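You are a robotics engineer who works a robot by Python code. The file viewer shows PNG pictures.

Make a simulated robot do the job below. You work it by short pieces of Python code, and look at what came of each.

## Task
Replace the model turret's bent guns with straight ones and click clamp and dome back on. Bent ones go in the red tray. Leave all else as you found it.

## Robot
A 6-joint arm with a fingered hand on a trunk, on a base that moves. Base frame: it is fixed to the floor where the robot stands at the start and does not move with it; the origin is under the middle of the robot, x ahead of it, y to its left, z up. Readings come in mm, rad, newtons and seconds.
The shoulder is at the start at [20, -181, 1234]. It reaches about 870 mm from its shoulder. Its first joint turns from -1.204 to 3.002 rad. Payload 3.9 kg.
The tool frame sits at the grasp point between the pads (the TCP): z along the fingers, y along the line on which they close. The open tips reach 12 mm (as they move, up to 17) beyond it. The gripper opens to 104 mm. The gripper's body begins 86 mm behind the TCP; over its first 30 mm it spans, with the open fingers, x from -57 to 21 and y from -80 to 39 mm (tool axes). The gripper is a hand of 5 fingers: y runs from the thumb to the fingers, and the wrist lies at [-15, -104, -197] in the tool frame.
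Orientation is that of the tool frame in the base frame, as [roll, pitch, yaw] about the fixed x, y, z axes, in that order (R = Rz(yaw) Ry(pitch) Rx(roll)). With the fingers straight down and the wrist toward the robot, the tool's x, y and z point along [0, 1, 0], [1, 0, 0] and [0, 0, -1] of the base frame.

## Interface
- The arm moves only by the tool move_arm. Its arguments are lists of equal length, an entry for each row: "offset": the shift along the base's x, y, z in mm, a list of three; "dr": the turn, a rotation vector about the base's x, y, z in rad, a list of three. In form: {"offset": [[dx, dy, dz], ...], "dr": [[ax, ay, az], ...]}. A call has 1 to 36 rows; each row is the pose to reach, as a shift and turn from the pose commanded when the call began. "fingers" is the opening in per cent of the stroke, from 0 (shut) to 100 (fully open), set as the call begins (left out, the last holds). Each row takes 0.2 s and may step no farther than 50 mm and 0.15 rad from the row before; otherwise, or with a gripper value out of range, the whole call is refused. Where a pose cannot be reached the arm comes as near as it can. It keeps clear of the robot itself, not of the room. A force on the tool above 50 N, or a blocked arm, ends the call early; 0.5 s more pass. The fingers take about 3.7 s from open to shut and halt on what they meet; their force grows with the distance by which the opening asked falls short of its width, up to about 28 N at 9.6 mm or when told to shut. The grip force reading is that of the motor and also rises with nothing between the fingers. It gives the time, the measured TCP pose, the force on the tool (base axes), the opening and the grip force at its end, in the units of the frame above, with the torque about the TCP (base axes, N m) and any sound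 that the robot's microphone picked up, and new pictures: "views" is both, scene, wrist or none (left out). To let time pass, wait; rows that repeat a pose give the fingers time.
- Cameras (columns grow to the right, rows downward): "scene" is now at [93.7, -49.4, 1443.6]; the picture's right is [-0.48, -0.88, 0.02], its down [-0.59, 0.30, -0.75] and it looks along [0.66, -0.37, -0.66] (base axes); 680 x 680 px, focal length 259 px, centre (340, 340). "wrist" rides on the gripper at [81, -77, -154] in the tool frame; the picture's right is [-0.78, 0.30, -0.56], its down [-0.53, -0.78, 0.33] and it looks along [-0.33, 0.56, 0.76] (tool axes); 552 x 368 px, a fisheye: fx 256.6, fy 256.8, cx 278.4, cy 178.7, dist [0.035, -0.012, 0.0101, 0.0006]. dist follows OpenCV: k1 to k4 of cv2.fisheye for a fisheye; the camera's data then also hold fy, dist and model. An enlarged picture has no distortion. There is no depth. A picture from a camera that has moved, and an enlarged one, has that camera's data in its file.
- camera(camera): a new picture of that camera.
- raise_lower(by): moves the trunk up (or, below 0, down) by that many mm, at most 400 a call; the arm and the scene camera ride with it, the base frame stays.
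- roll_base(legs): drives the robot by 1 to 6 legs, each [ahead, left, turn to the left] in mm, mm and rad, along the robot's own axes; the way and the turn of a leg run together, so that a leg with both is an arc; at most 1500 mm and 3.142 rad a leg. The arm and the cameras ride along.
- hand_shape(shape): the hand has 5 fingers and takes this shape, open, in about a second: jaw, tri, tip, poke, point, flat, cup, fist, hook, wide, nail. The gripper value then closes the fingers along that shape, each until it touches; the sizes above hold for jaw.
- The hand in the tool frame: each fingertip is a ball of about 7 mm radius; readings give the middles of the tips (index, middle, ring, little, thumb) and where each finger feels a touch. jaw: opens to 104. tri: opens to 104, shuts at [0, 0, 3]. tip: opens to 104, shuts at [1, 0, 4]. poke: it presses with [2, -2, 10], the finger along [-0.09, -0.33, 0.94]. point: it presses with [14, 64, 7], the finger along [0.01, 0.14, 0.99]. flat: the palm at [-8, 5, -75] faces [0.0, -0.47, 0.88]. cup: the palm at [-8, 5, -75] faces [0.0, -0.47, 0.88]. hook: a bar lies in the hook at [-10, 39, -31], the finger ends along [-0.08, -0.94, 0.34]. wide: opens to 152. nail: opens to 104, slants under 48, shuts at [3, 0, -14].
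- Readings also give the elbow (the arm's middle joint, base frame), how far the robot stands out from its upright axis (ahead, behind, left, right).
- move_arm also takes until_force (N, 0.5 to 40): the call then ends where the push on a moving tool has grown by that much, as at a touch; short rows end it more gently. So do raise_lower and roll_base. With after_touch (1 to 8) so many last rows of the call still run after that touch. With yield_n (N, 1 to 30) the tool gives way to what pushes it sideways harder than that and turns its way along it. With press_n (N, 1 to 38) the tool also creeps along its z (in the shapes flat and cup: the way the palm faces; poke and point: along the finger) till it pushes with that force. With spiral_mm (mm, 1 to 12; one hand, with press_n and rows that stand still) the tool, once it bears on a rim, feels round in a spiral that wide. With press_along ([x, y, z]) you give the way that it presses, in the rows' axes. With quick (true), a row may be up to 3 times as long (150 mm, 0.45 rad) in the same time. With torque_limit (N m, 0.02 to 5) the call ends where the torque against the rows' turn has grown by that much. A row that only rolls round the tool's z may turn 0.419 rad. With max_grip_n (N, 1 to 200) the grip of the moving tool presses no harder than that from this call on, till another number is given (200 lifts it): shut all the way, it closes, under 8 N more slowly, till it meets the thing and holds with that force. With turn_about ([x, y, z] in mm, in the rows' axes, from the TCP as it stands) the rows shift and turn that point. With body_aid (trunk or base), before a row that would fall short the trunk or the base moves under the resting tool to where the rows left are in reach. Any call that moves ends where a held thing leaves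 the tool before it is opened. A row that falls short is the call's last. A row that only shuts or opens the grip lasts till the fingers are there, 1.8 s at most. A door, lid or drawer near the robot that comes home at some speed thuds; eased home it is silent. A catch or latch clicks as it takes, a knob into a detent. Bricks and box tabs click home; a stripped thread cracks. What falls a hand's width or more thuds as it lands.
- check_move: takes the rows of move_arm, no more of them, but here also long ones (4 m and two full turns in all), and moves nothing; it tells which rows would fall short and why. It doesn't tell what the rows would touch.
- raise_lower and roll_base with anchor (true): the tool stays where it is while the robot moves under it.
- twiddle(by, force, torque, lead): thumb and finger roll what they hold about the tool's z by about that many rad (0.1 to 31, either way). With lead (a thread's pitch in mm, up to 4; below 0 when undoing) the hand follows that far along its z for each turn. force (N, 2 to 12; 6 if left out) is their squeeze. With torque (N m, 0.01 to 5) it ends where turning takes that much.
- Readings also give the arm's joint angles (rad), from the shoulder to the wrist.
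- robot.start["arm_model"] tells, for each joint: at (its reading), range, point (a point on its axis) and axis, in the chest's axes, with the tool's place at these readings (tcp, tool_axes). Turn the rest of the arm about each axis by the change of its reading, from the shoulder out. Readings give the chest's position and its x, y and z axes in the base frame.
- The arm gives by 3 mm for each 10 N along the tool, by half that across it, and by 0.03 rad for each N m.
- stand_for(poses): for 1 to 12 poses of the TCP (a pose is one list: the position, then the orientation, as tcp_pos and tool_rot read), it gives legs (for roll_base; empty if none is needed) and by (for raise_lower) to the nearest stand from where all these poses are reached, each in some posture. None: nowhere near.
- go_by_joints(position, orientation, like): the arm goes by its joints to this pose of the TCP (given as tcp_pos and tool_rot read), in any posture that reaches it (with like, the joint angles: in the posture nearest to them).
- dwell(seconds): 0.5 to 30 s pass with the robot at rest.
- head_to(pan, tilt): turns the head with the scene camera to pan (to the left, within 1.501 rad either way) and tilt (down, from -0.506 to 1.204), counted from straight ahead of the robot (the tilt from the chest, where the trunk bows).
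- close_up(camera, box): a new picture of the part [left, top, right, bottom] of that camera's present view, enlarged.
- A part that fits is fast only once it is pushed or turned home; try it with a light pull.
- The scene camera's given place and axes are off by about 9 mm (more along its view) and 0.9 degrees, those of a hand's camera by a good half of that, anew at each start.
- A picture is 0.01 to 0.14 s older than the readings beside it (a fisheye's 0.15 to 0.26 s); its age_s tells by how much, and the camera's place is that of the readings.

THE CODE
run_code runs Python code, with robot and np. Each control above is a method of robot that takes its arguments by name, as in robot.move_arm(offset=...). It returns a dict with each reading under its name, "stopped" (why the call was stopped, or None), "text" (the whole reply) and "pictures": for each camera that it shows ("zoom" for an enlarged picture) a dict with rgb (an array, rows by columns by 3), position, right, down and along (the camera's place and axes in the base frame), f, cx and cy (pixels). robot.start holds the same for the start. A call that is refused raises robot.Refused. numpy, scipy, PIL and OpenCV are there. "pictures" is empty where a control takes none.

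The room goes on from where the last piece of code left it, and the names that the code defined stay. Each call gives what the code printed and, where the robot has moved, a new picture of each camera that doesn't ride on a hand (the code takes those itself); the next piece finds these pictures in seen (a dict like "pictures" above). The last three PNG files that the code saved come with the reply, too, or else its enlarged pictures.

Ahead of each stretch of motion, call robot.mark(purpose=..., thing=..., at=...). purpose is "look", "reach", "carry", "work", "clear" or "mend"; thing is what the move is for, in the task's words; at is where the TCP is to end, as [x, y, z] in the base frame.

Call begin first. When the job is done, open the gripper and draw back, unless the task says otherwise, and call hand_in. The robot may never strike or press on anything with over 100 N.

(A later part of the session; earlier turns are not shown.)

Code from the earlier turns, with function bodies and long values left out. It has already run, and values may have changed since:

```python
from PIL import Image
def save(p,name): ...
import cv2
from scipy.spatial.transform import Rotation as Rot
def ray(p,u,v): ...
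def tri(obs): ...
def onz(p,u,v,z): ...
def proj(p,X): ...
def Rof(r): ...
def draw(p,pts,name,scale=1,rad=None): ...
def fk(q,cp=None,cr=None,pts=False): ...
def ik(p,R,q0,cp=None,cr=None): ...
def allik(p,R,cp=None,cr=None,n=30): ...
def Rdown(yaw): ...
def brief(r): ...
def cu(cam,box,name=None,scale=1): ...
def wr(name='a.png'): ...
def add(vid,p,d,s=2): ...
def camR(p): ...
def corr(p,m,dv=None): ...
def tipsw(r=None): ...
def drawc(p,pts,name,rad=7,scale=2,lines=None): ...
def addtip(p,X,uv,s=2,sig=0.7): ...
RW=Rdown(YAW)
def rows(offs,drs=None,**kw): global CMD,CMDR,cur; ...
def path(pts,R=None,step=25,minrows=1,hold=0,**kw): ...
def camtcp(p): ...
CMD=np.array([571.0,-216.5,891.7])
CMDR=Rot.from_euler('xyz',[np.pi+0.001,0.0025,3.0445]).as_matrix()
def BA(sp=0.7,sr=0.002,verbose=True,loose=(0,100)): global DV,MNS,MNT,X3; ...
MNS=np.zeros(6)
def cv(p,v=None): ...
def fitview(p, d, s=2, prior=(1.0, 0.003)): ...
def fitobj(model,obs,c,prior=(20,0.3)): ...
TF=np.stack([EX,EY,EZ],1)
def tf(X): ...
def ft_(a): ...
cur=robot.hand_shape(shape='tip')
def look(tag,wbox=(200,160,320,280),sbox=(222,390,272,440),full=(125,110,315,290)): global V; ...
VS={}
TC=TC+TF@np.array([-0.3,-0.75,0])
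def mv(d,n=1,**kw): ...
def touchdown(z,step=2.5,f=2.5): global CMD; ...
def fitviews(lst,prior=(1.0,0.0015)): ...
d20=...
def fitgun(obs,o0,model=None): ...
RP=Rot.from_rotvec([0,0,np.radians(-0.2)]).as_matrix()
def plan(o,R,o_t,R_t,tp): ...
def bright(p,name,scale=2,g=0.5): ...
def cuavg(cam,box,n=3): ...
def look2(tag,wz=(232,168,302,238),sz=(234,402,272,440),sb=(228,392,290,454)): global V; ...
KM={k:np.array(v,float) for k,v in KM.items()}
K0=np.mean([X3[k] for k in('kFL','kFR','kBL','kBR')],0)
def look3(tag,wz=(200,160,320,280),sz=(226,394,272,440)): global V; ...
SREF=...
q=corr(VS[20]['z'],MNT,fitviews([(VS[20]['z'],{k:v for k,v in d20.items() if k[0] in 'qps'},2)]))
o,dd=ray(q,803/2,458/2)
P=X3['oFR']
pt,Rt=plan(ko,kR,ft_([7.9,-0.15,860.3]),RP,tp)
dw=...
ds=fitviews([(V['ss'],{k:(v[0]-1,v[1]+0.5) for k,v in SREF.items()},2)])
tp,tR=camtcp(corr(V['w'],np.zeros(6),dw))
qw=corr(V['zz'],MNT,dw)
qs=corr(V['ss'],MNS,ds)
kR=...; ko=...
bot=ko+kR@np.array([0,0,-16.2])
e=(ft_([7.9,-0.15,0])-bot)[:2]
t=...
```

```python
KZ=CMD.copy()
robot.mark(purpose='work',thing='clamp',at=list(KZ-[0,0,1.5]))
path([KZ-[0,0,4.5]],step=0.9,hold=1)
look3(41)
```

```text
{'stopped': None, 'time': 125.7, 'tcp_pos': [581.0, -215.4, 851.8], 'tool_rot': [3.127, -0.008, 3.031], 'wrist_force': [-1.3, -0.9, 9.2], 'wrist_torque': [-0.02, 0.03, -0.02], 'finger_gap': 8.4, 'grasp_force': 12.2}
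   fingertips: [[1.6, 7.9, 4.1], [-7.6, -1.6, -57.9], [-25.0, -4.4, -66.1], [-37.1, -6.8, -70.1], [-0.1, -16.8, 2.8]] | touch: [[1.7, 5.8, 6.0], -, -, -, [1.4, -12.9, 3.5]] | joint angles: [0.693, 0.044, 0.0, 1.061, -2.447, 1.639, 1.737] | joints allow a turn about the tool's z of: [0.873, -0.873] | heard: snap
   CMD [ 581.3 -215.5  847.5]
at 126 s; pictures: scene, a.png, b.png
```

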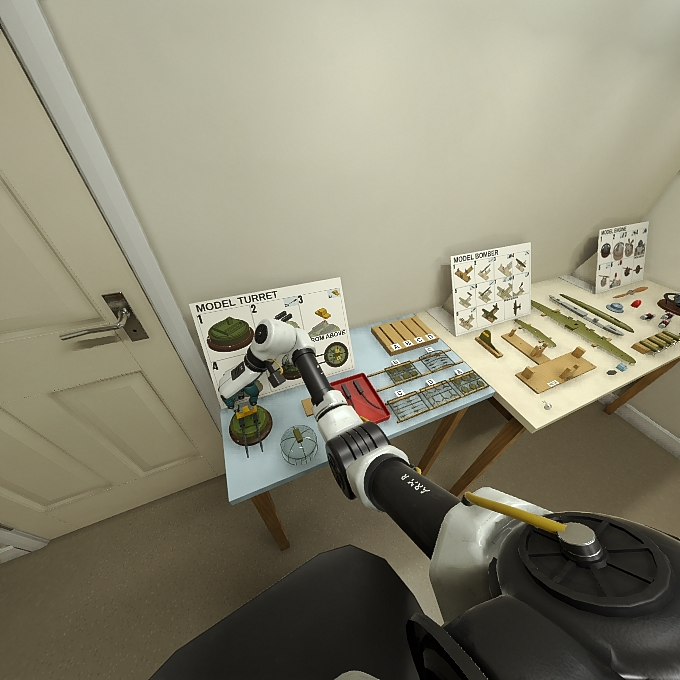

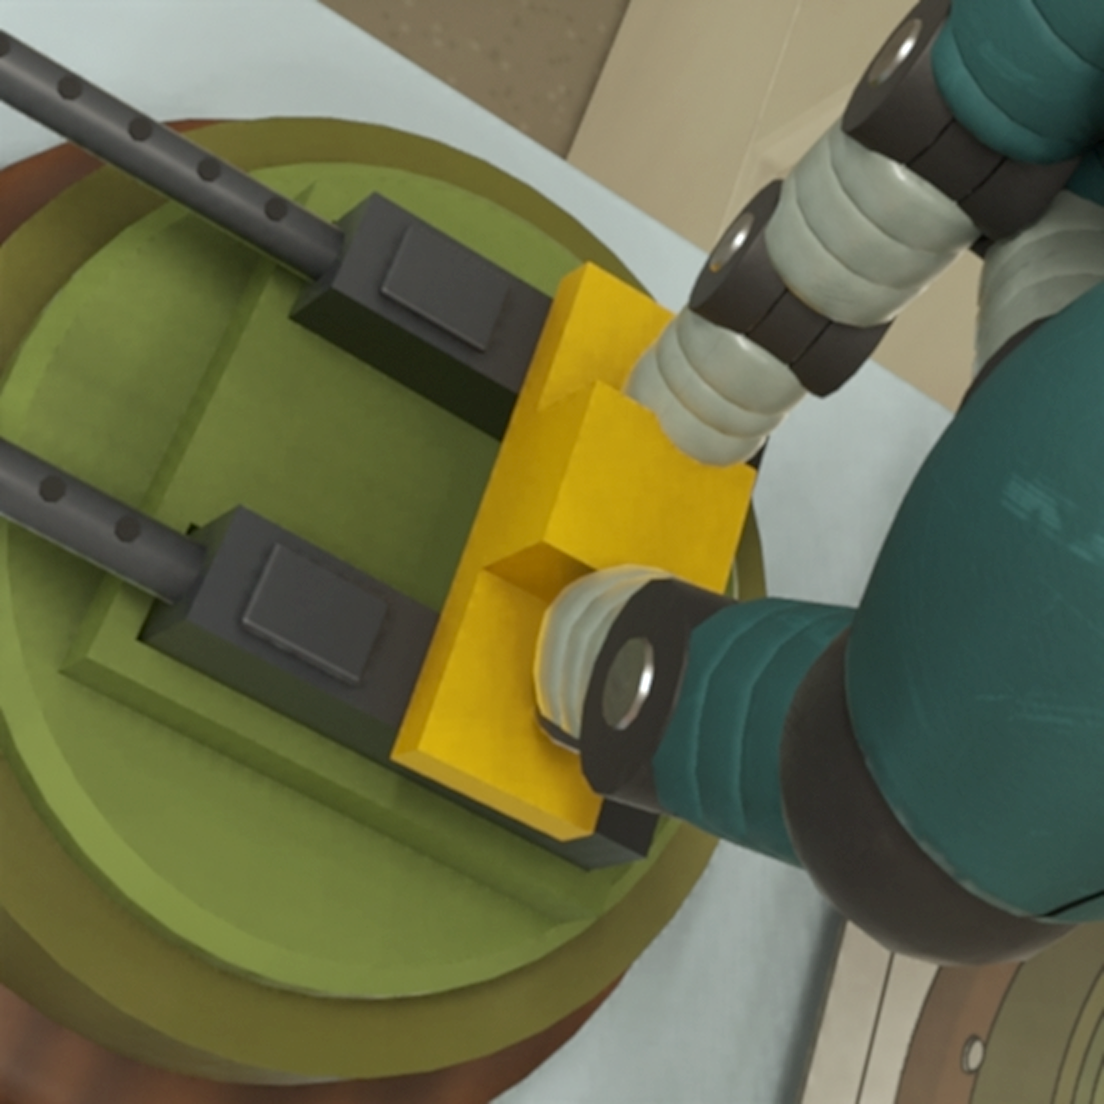

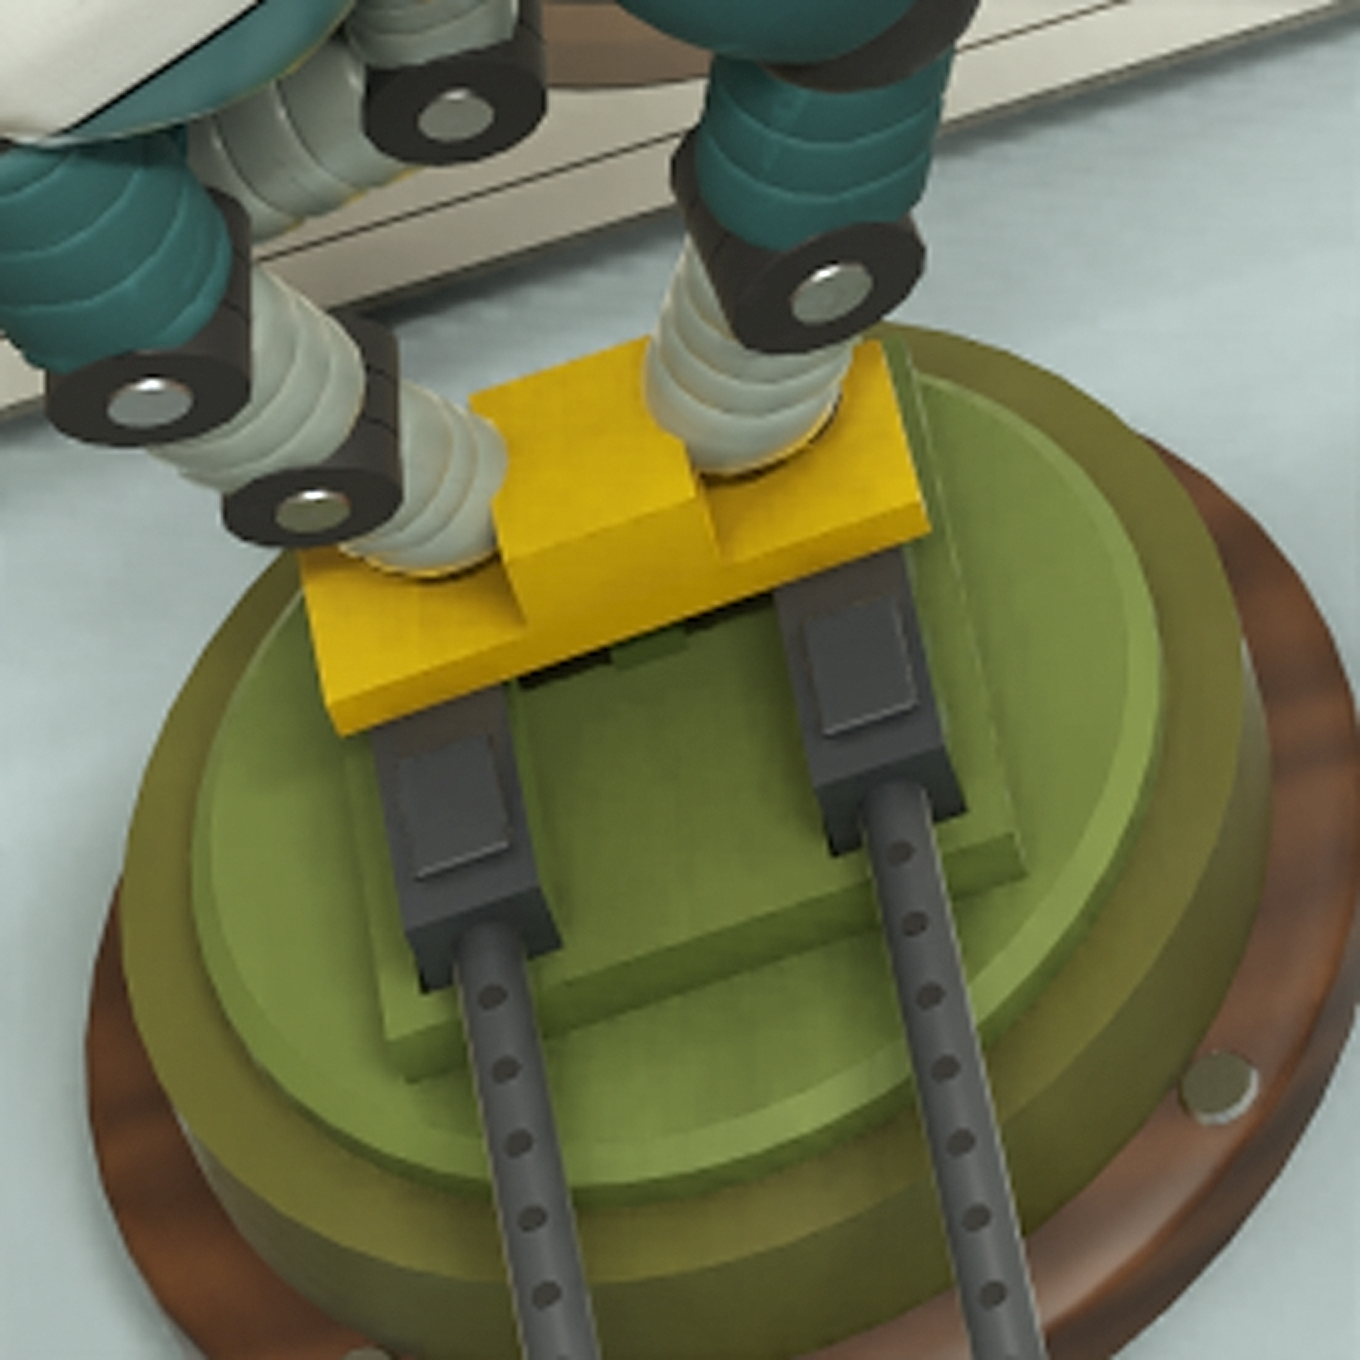

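```python
robot.mark(purpose='work',thing='clamp',at=[KZ[0],KZ[1],852.6])
path([[KZ[0],KZ[1],852.6]],step=1.7,hold=3)
```

```text
{'stopped': None, 'time': 127.2, 'tcp_pos': [580.8, -215.9, 852.2], 'tool_rot': [3.127, -0.009, 3.03], 'wrist_force': [2.5, -1.0, -0.9], 'wrist_torque': [-0.01, -0.02, -0.01], 'finger_gap': 8.1, 'grasp_force': 11.7}
   mean force: [1.88, -0.61, -0.2] | fingertips: [[1.3, 8.9, 4.9], [-7.9, -3.3, -58.5], [-25.0, -4.4, -66.1], [-37.1, -6.8, -70.1], [-0.1, -16.8, 2.8]] | touch: [[1.7, 4.0, 5.2], -, -, -, [0.8, -12.4, 2.9]] | joint angles: [0.689, 0.044, 0.0, 1.075, -2.447, 1.646, 1.742] | joints allow a turn about the tool's z of: [0.873, -0.873]
   CMD [ 581.3 -215.5  852.6]
at 127 s; pictures: scene
```

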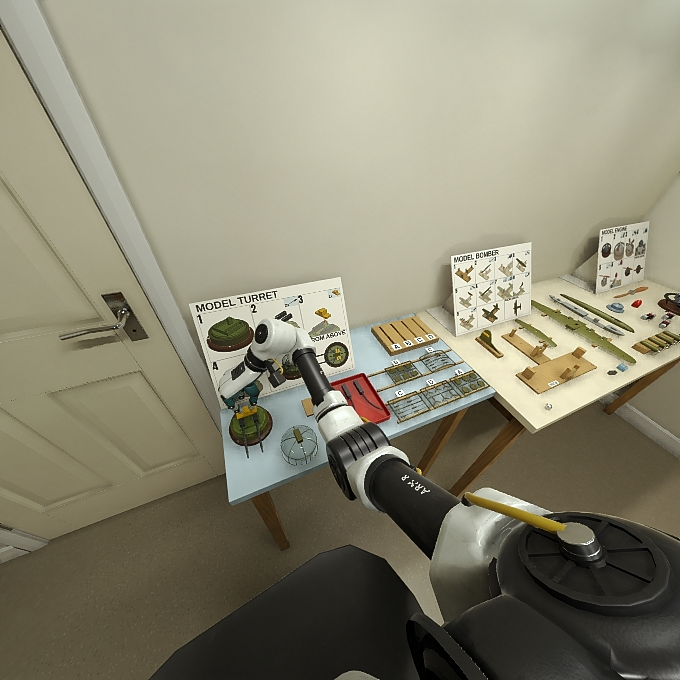

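```python
path([CMD+[0.4,-0.1,1.1]],step=2,hold=3)
look3(42)
```

```text
{'stopped': None, 'time': 128.1, 'tcp_pos': [581.3, -216.8, 851.5], 'tool_rot': [3.125, -0.008, 3.032], 'wrist_force': [-0.1, -0.2, -3.3], 'wrist_torque': [0.06, 0.03, 0.01], 'finger_gap': 8.1, 'grasp_force': 11.5}
   mean force: [0.45, -0.9, -2.13] | fingertips: [[1.3, 8.9, 4.9], [-7.9, -3.3, -58.5], [-25.0, -4.4, -66.1], [-37.1, -6.8, -70.1], [1.0, -17.4, 3.2]] | touch: [[1.7, 3.1, 4.8], -, -, -, [1.0, -11.8, 2.8]] | joint angles: [0.693, 0.044, 0.0, 1.072, -2.449, 1.646, 1.742] | joints allow a turn about the tool's z of: [0.873, -0.873]
   CMD [ 581.7 -215.6  853.7]
at 128 s; pictures: scene, a.png, b.png
```

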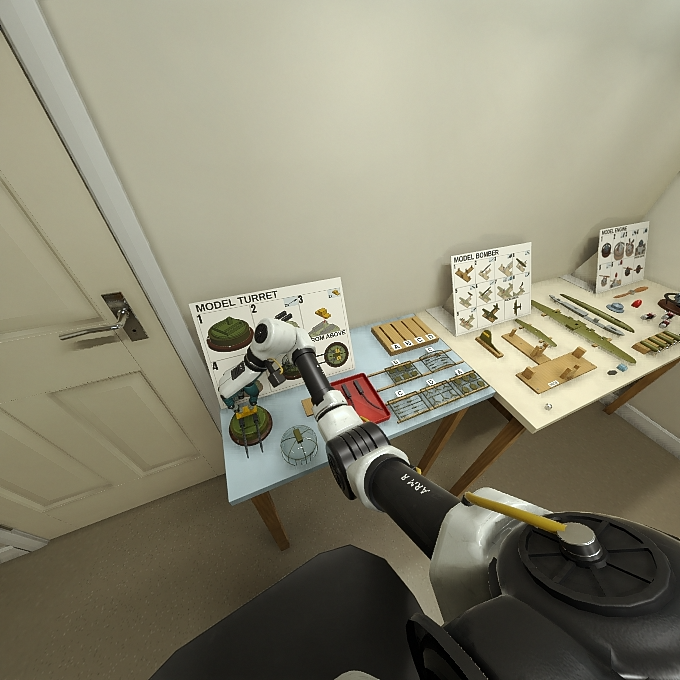

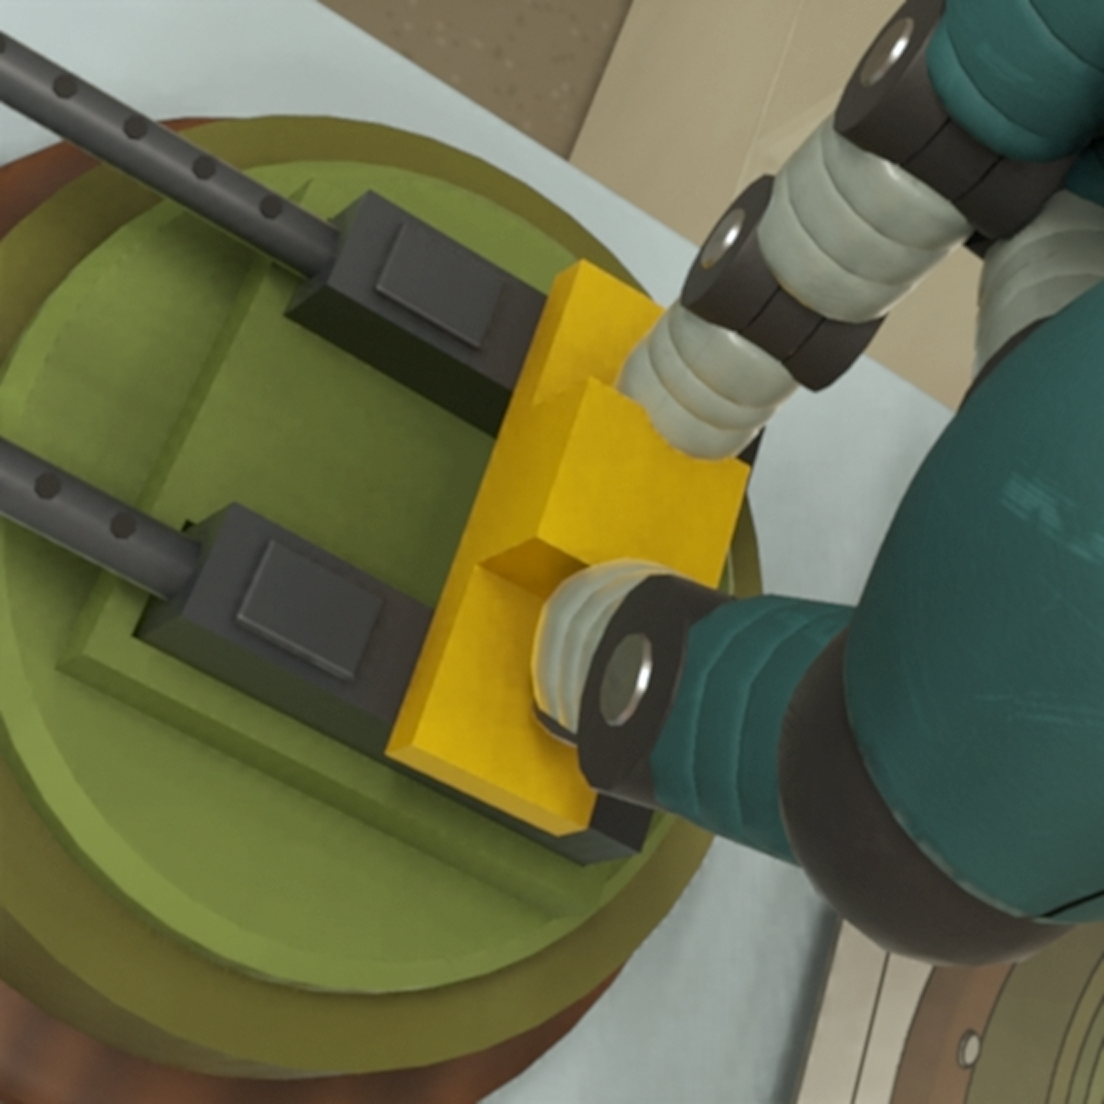

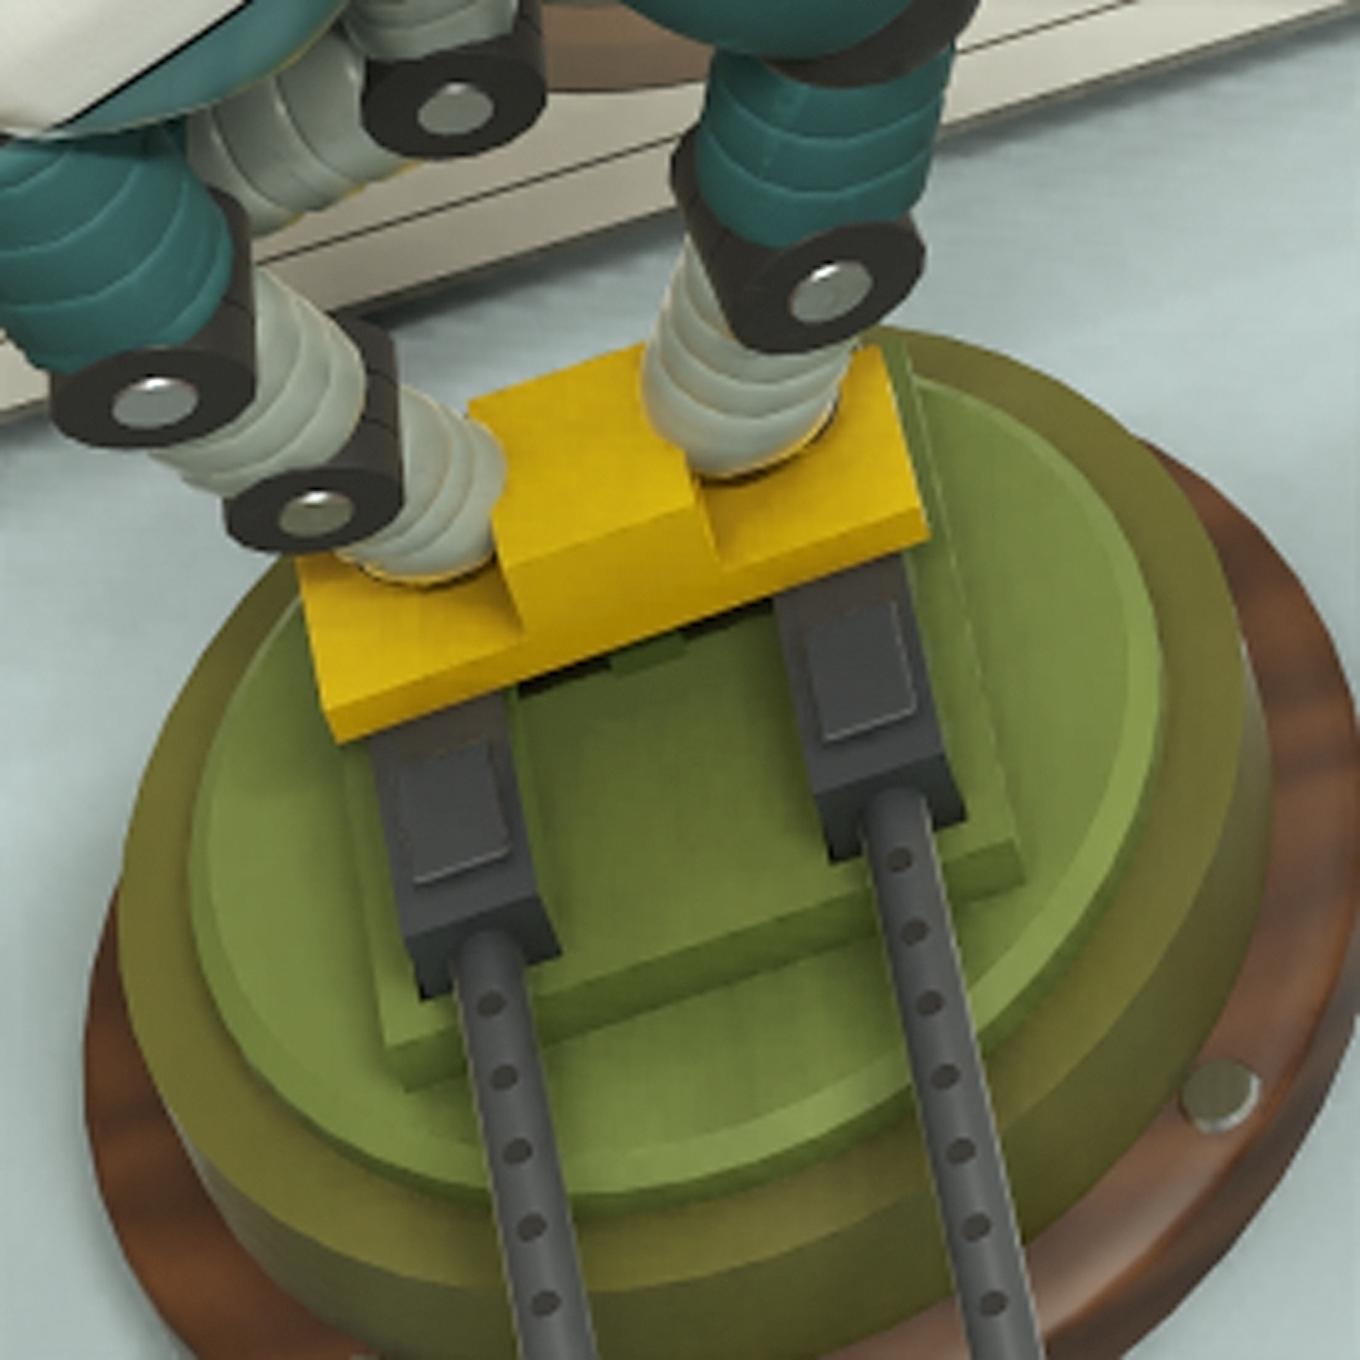

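```python
robot.mark(purpose='clear',thing='clamp',at=list(CMD+[0,-2,20]))
mv([0,-1.5,-0.3],fingers=25,hold=3)
b=CMD.copy();DP=np.array([455.5,-309.5,0])
robot.mark(purpose='reach',thing='dome',at=list(DP+[0,0,843]))
path([b+[0,0,8],b+[0,0,20],b+[-20,-16,27],DP+[22,16,878],DP+[0,0,868],DP+[0,0,860]],R=Rot.from_rotvec([0,0,0.015]).as_matrix()@RW,step=[4,12,16,30,16,4],hold=2)
look3(43,wz=(165,150,305,290),sz=(272,414,327,469))
```

```text
{'stopped': None, 'time': 129.4, 'tcp_pos': [581.8, -217.2, 852.6], 'tool_rot': [3.126, -0.008, 3.032], 'wrist_force': [0.4, 0.0, -0.2], 'wrist_torque': [-0.01, -0.01, 0.02], 'finger_gap': 27.2, 'grasp_force': 0.0}
   mean force: [-0.26, 0.01, -0.38] | fingertips: [[0.2, 20.7, 4.2], [-9.5, -3.7, -48.1], [-24.9, -7.0, -58.4], [-37.9, -8.0, -63.4], [-0.8, -21.6, 3.2]] | joint angles: [0.693, 0.045, 0.0, 1.072, -2.447, 1.648, 1.742] | joints allow a turn about the tool's z of: [0.873, -0.873]
   CMD [ 581.6 -217.1  853.4]
{'stopped': None, 'time': 132.6, 'tcp_pos': [455.0, -308.9, 858.9], 'tool_rot': [3.138, 0.0, 3.064], 'wrist_force': [-0.5, -0.4, 0.3], 'wrist_torque': [-0.01, -0.01, 0.06], 'finger_gap': 26.3, 'grasp_force': 0.0}
   mean force: [0.08, 0.14, -0.29] | fingertips: [[0.2, 20.7, 4.2], [-9.0, -3.5, -46.2], [-25.4, -7.5, -54.4], [-36.4, -7.8, -61.6], [-0.8, -21.6, 3.2]] | joint angles: [0.332, 0.33, 0.0, 1.62, -2.145, 1.787, 1.854] | joints allow a turn about the tool's z of: [1.047, -0.349]
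   CMD [ 455.5 -309.5  860. ]
at 133 s; pictures: scene, a.png, b.png
```

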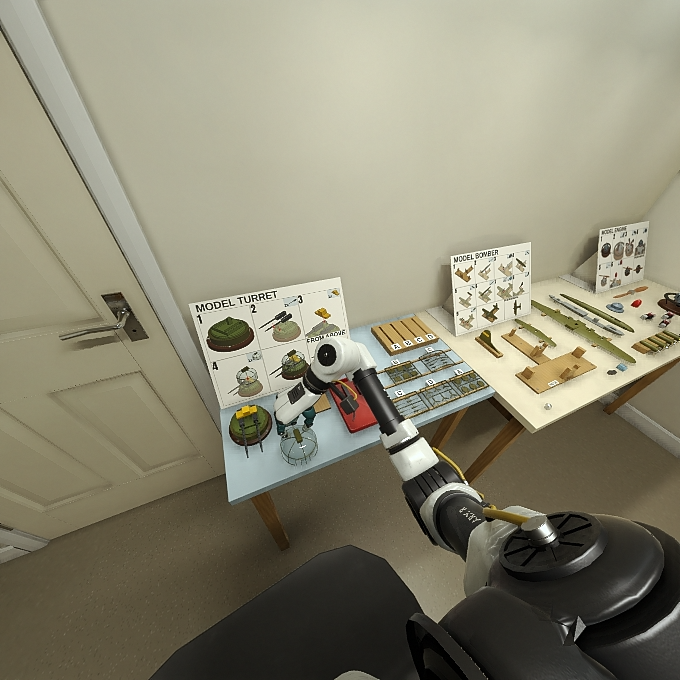

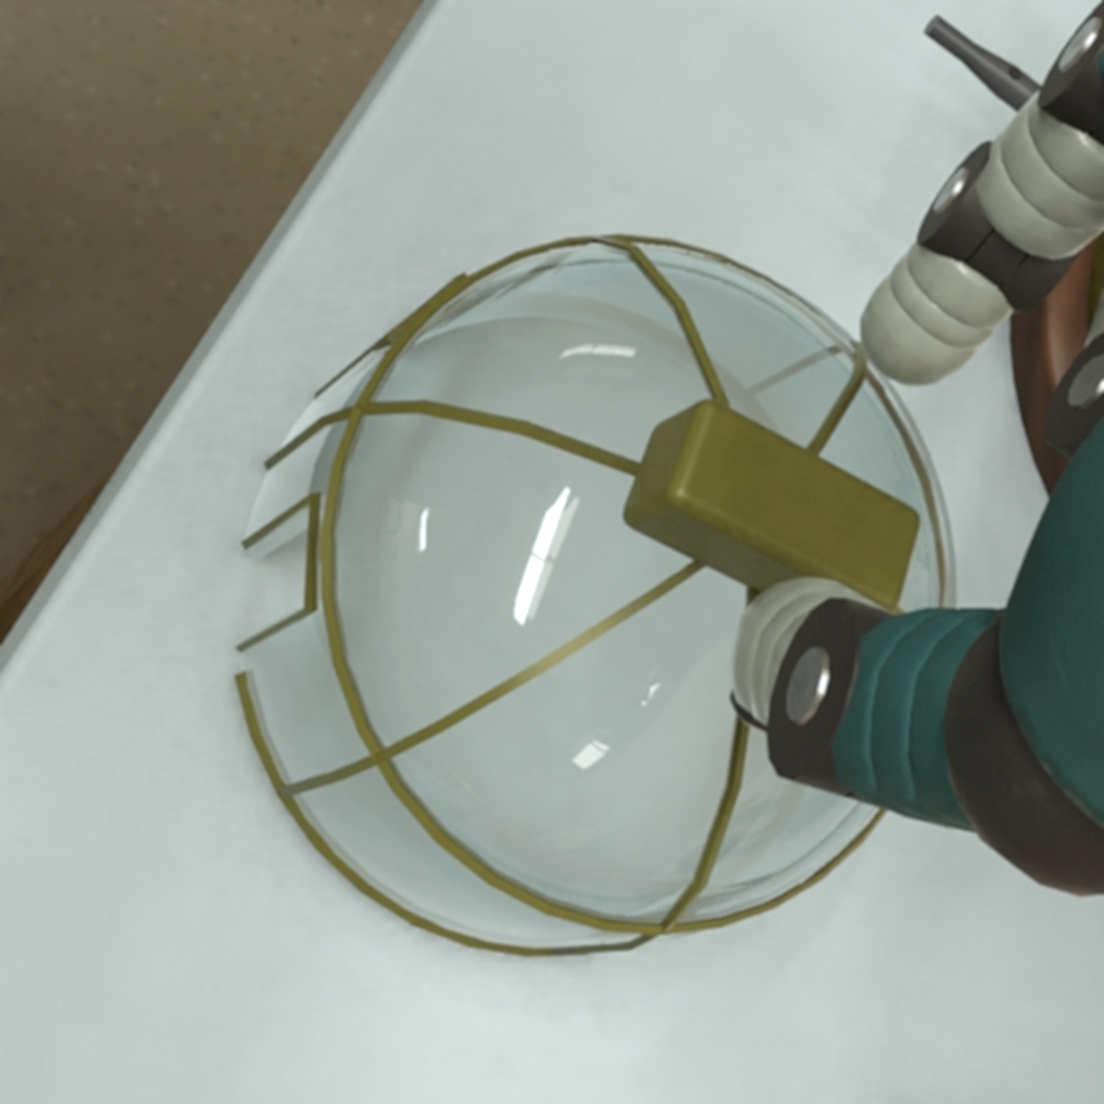

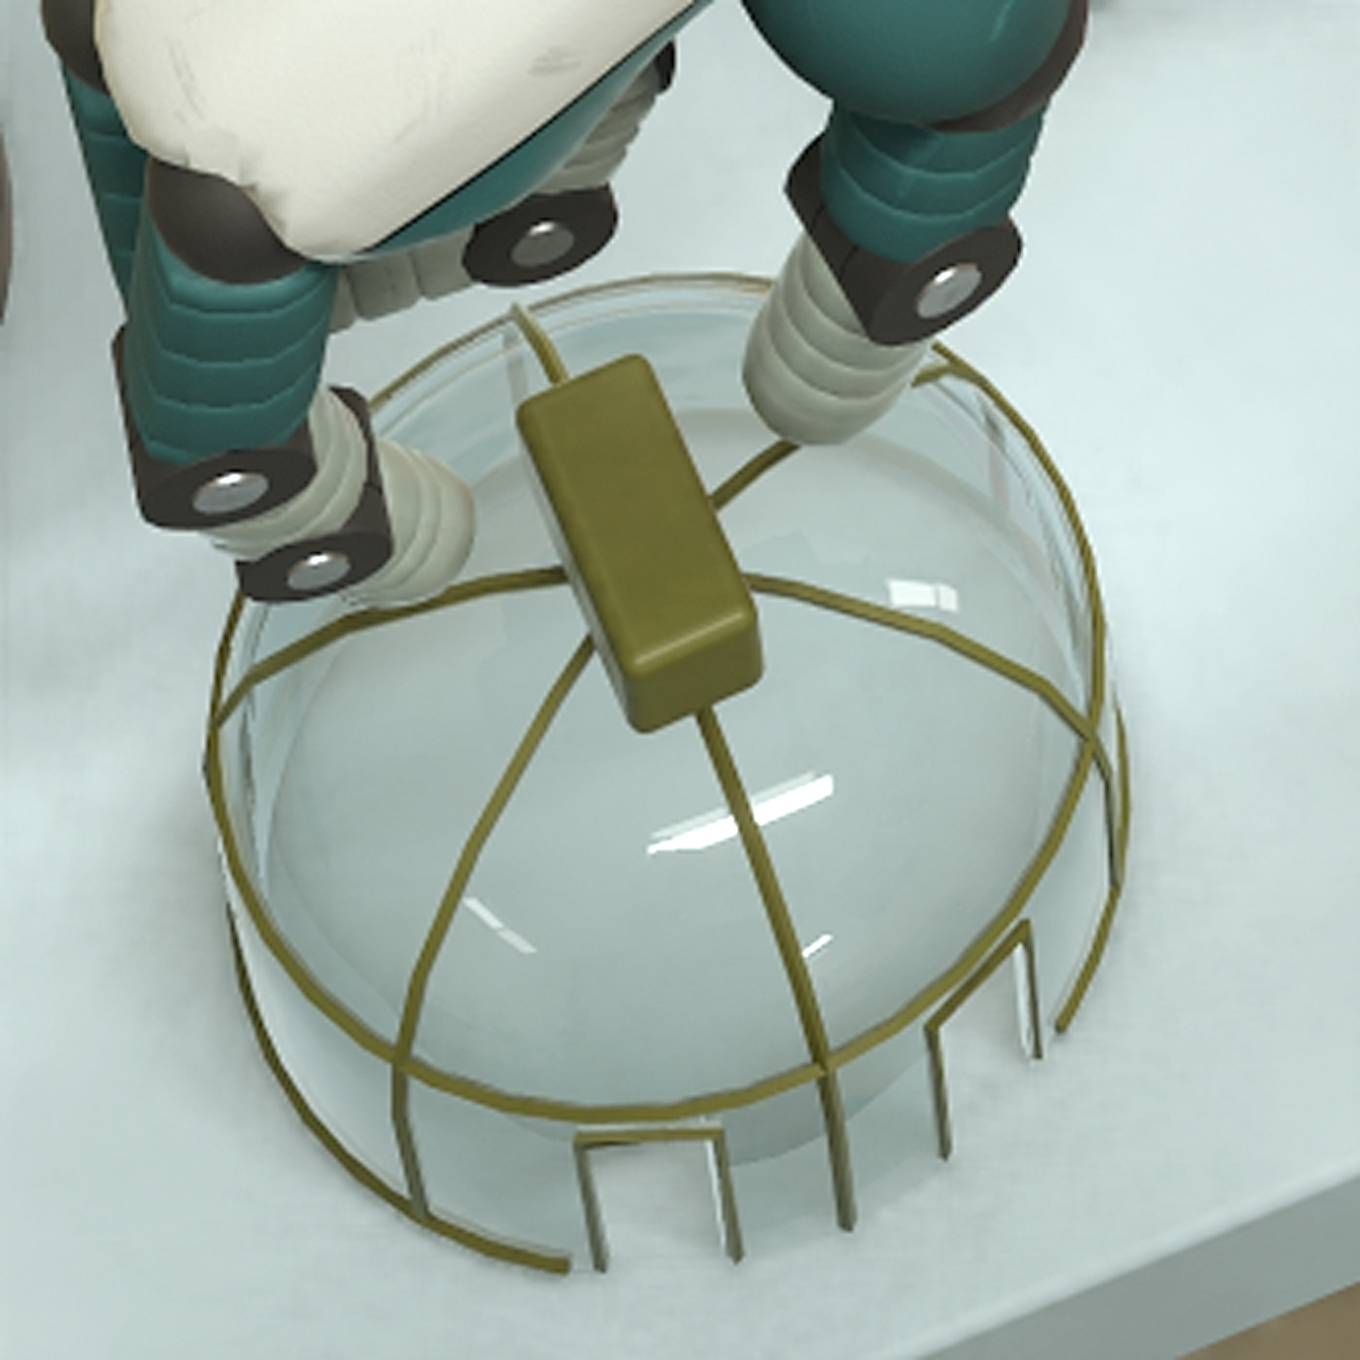

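```python
import inspect
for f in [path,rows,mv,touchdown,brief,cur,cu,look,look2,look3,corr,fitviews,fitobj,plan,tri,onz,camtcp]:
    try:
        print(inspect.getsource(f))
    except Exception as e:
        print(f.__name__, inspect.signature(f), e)
print(CMD,CMDR,RW)
print({k:np.round(tf(v),1) for k,v in X3.items()})
print(MNT,MNS)
print(TF,TC,RP)
```

```text
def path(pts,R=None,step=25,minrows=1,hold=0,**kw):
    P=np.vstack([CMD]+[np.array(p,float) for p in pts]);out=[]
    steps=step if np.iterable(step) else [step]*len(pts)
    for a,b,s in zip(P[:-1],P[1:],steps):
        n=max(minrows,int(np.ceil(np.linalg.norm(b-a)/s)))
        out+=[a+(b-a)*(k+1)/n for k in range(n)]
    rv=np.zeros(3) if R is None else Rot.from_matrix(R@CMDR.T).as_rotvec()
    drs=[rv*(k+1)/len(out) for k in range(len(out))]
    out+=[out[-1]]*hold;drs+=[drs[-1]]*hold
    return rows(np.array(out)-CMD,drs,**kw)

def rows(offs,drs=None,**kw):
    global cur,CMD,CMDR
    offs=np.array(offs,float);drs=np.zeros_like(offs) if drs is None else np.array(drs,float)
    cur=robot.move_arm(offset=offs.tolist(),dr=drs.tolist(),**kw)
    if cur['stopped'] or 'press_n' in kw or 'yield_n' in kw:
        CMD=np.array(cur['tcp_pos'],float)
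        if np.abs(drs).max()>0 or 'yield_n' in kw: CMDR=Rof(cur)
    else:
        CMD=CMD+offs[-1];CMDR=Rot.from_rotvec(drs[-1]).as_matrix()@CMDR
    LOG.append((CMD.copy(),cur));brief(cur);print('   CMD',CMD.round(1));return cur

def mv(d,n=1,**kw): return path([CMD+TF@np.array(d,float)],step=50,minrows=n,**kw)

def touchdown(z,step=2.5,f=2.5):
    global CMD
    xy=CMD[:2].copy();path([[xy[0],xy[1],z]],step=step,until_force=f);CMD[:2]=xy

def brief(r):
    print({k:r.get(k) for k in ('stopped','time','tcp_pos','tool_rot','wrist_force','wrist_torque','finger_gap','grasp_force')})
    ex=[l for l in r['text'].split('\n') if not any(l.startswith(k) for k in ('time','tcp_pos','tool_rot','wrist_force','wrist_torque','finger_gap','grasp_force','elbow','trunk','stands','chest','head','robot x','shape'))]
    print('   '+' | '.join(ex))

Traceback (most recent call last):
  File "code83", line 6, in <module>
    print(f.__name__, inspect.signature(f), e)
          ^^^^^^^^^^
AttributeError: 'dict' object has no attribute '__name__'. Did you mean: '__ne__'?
at 133 s; pictures: none, as the robot has not moved
```

```python
print(CMD,CMDR,RW)
print({k:np.round(tf(v),1).tolist() for k,v in X3.items()})
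print(MNT,MNS)
print(TF,TC,RP)
print(cur['text'])
print(V.keys())
```

```text
[ 455.5 -309.5  860. ] [[-0.997  0.077  0.   ]
 [ 0.077  0.997  0.   ]
 [-0.     0.    -1.   ]] [[-0.996  0.092  0.   ]
 [ 0.092  0.996  0.   ]
 [ 0.     0.    -1.   ]]
{'LBL': [26.1, 22.7, 833.0], 'LFL': [-22.4, 22.0, 833.4], 'LFR': [-21.7, 11.4, 832.5], 'RBL': [25.8, -11.8, 833.3], 'RBR': [25.4, -22.7, 834.1], 'RFL': [-21.6, -11.4, 832.7], 'RFR': [-21.8, -22.3, 832.6], 'blkBL': [23.0, -147.5, 788.2], 'blkBR': [22.9, -221.2, 787.6], 'blkFL': [-31.4, -146.9, 788.3], 'blkFR': [-31.2, -220.7, 787.1], 'g1BL': [22.1, -158.7, 804.4], 'g1BR': [22.4, -169.6, 804.1], 'g1FL': [-25.8, -158.2, 804.5], 'g1FR': [-25.7, -169.1, 804.1], 'g1h': [-97.0, -163.2, 801.2], 'g1tip': [-111.0, -163.2, 798.3], 'g2BL': [21.8, -198.6, 804.5], 'g2BR': [21.8, -209.6, 804.6], 'g2FL': [-26.0, -198.3, 804.3], 'g2FR': [-25.8, -209.1, 803.9], 'g2h': [-97.3, -203.1, 801.3], 'g2tip': [-111.4, -203.1, 798.4], 'hBL': [16.3, 7.1, 872.7], 'hBR': [17.0, -5.1, 870.7], 'hFL': [-15.5, 6.6, 873.9], 'hFR': [-13.9, -4.7, 870.9], 'hl10': [-29.4, 16.6, 830.5], 'hl9': [-36.5, 16.6, 830.3], 'holeL': [-88.0, 34.4, 834.7], 'holeL2': [-88.5, 32.8, 834.7], 'holeR': [-88.6, -33.2, 834.8], 'holeR2': [-88.6, -33.3, 834.9], 'hr10': [-29.0, -17.0, 830.8], 'hr9': [-36.1, -17.0, 830.7], 'kBL': [17.2, 7.9, 849.3], 'kBR': [16.7, -8.3, 849.7], 'kFL': [-1.1, 7.7, 849.8], 'kFR': [-1.1, -8.1, 849.6], 'kFRb': [-0.9, -7.9, 838.6], 'pFR': [-25.6, -26.0, 823.6], 'pFRb': [-25.7, -26.0, 816.3], 'qLFR': [-22.3, 11.2, 823.6], 'qRFR': [-22.5, -22.8, 823.5], 'ribF': [-43.2, 0.5, 840.7], 'ribFL': [-26.0, 35.4, 842.2], 'ribFR': [-25.1, -35.5, 840.8], 'ribR': [16.2, -40.3, 838.9], 's1': [-36.6, 36.9, 791.8], 's2': [-36.9, -36.6, 791.9], 'tipL': [-99.9, 43.6, 834.1], 'tipL2':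 [-100.3, 40.9, 835.7], 'tipR': [-100.4, -42.2, 834.2], 'tipR2': [-100.5, -42.3, 834.1], 'wBL': [17.3, 24.9, 838.2], 'wBR': [16.9, -25.1, 838.7], 'wFL': [-0.9, 25.0, 838.7], 'wFR': [-0.7, -24.9, 838.0], 'wFRb': [-1.2, -25.0, 833.4], 'qLFL': [-22.3, 22.8, 823.6], 'qLBL': [26.2, 22.7, 823.6], 'qLBR': [26.3, 10.8, 823.6], 'qRFL': [-22.5, -11.3, 823.6], 'qRBL': [26.1, -11.3, 823.6], 'qRBR': [26.1, -23.1, 823.6], 'pFL': [-25.5, 26.2, 823.6], 'pBL': [28.9, 25.7, 823.6], 'pBR': [28.6, -26.3, 823.6], 'oFL': [2.9, 3.0, 823.6], 'oFR': [3.0, -3.2, 823.6]}
[ 0.597  6.772 -7.692 -0.003  0.008  0.002] [ 7.631  6.142 24.735 -0.009  0.018 -0.008]
[[ 0.996  0.092  0.   ]
 [-0.092  0.996  0.   ]
 [-0.     0.     1.   ]] [ 569.632 -218.219   -0.   ] [[ 1.     0.003  0.   ]
 [-0.003  1.    -0.   ]
 [-0.     0.     1.   ]]
time: 132.6
tcp_pos: [455.0, -308.9, 858.9]
tool_rot: [3.138, 0.0, 3.064]
wrist_force: [-0.5, -0.4, 0.3]
mean force: [0.08, 0.14, -0.29]
wrist_torque: [-0.01, -0.01, 0.06]
finger_gap: 26.3
grasp_force: 0.0
shape: tip
fingertips: [[0.2, 20.7, 4.2], [-9.0, -3.5, -46.2], [-25.4, -7.5, -54.4], [-36.4, -7.8, -61.6], [-0.8, -21.6, 3.2]]
joint angles: [0.332, 0.33, 0.0, 1.62, -2.145, 1.787, 1.854]
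elbow: [180.0, -454.2, 946.6]
joints allow a turn about the tool's z of: [1.047, -0.349]
trunk travel left (down, up): [-343.0, 114.0]
robot x, y, heading: [39.6, -165.5, 0.001]
stands out: [479.0, 307.0, 290.0, 352.0]
chest position: [21.4, -172.4, 1240.3]
chest axes: [[0.9993, 0.0001, -0.0366], [0.0, 1.0, 0.0025], [0.0366, -0.0025, 0.9993]]
head pan, tilt: [-0.496, 0.686]
dict_keys(['r', 'cmd', 'zz', 'ss', 'w'])
at 133 s; pictures: none, as the robot has not moved
```

```python
for k in ('zz','ss'):
    p=V[k];print(k,p['rgb'].shape,p['f'],p['cx'],p['cy'])
for k,n in(('zz','a.png'),('ss','b.png')):
    a=cv2.resize(V[k]['rgb'],None,fx=2,fy=2,interpolation=cv2.INTER_CUBIC).astype(float)/255
    Image.fromarray((np.clip(a*1.15,0,1)**0.8*255).astype(np.uint8)).save(n)
p=robot.camera(camera='wrist')['pictures']['wrist']
Image.fromarray(p['rgb']).resize((1104,736),Image.BICUBIC).save('c.png')
qw=corr(V['zz'],MNT);qs=corr(V['ss'],MNS)
ow={'ribF':(356,410),'ribFR':(380,757),'ribR':(664,930),'ribFL':(605,240),'hFL':(707,397),'hFR':(675,498),'hBL':(923,513)}
os_={'ribF':(826,1067),'ribFR':(1091,741),'ribFL':(402,1063),'hBL':(513,405),'hBR':(645,349),'hFR':(757,615),'hFL':(632,675)}
for n in ow:
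    if n in os_:
        X,e=tri([(qw,ow[n][0]/2,ow[n][1]/2),(qs,os_[n][0]/2,os_[n][1]/2)]);print(n,X.round(1),e)
for n,a,b in [('Fb',(267,465),(847,1228)),('FRb',(286,793),(1117,885))]:
    X,e=tri([(qw,a[0]/2,a[1]/2),(qs,b[0]/2,b[1]/2)]);print(n,X.round(1),e)
print(camtcp(V['zz']))
```

```text
zz (552, 552, 3) 903.1 452.3 107.9
ss (680, 680, 3) 3207.0 840.7 -914.9
ribF [ 411.3 -310.3  808.5] [0.5, 0.5]
ribFR [ 429.3 -346.4  808.2] [0.1, 0.1]
ribFL [ 431.4 -274.4  809.1] [0.5, 0.5]
hFL [ 439.8 -304.4  842.2] [0.1, 0.1]
hFR [ 439.8 -317.1  842.3] [0.1, 0.1]
hBL [ 471.3 -304.6  841.6] [0.2, 0.2]
Fb [ 409.9 -310.   775.9] [0.4, 0.4]
FRb [ 428.6 -347.9  777.3] [0.0, 0.0]
(array([ 454.97 , -310.882,  858.974]), array([[-0.997,  0.078, -0.   ],
       [ 0.078,  0.997,  0.002],
       [ 0.001,  0.001, -1.   ]]))
at 133 s; pictures: a.png, b.png, c.png
```

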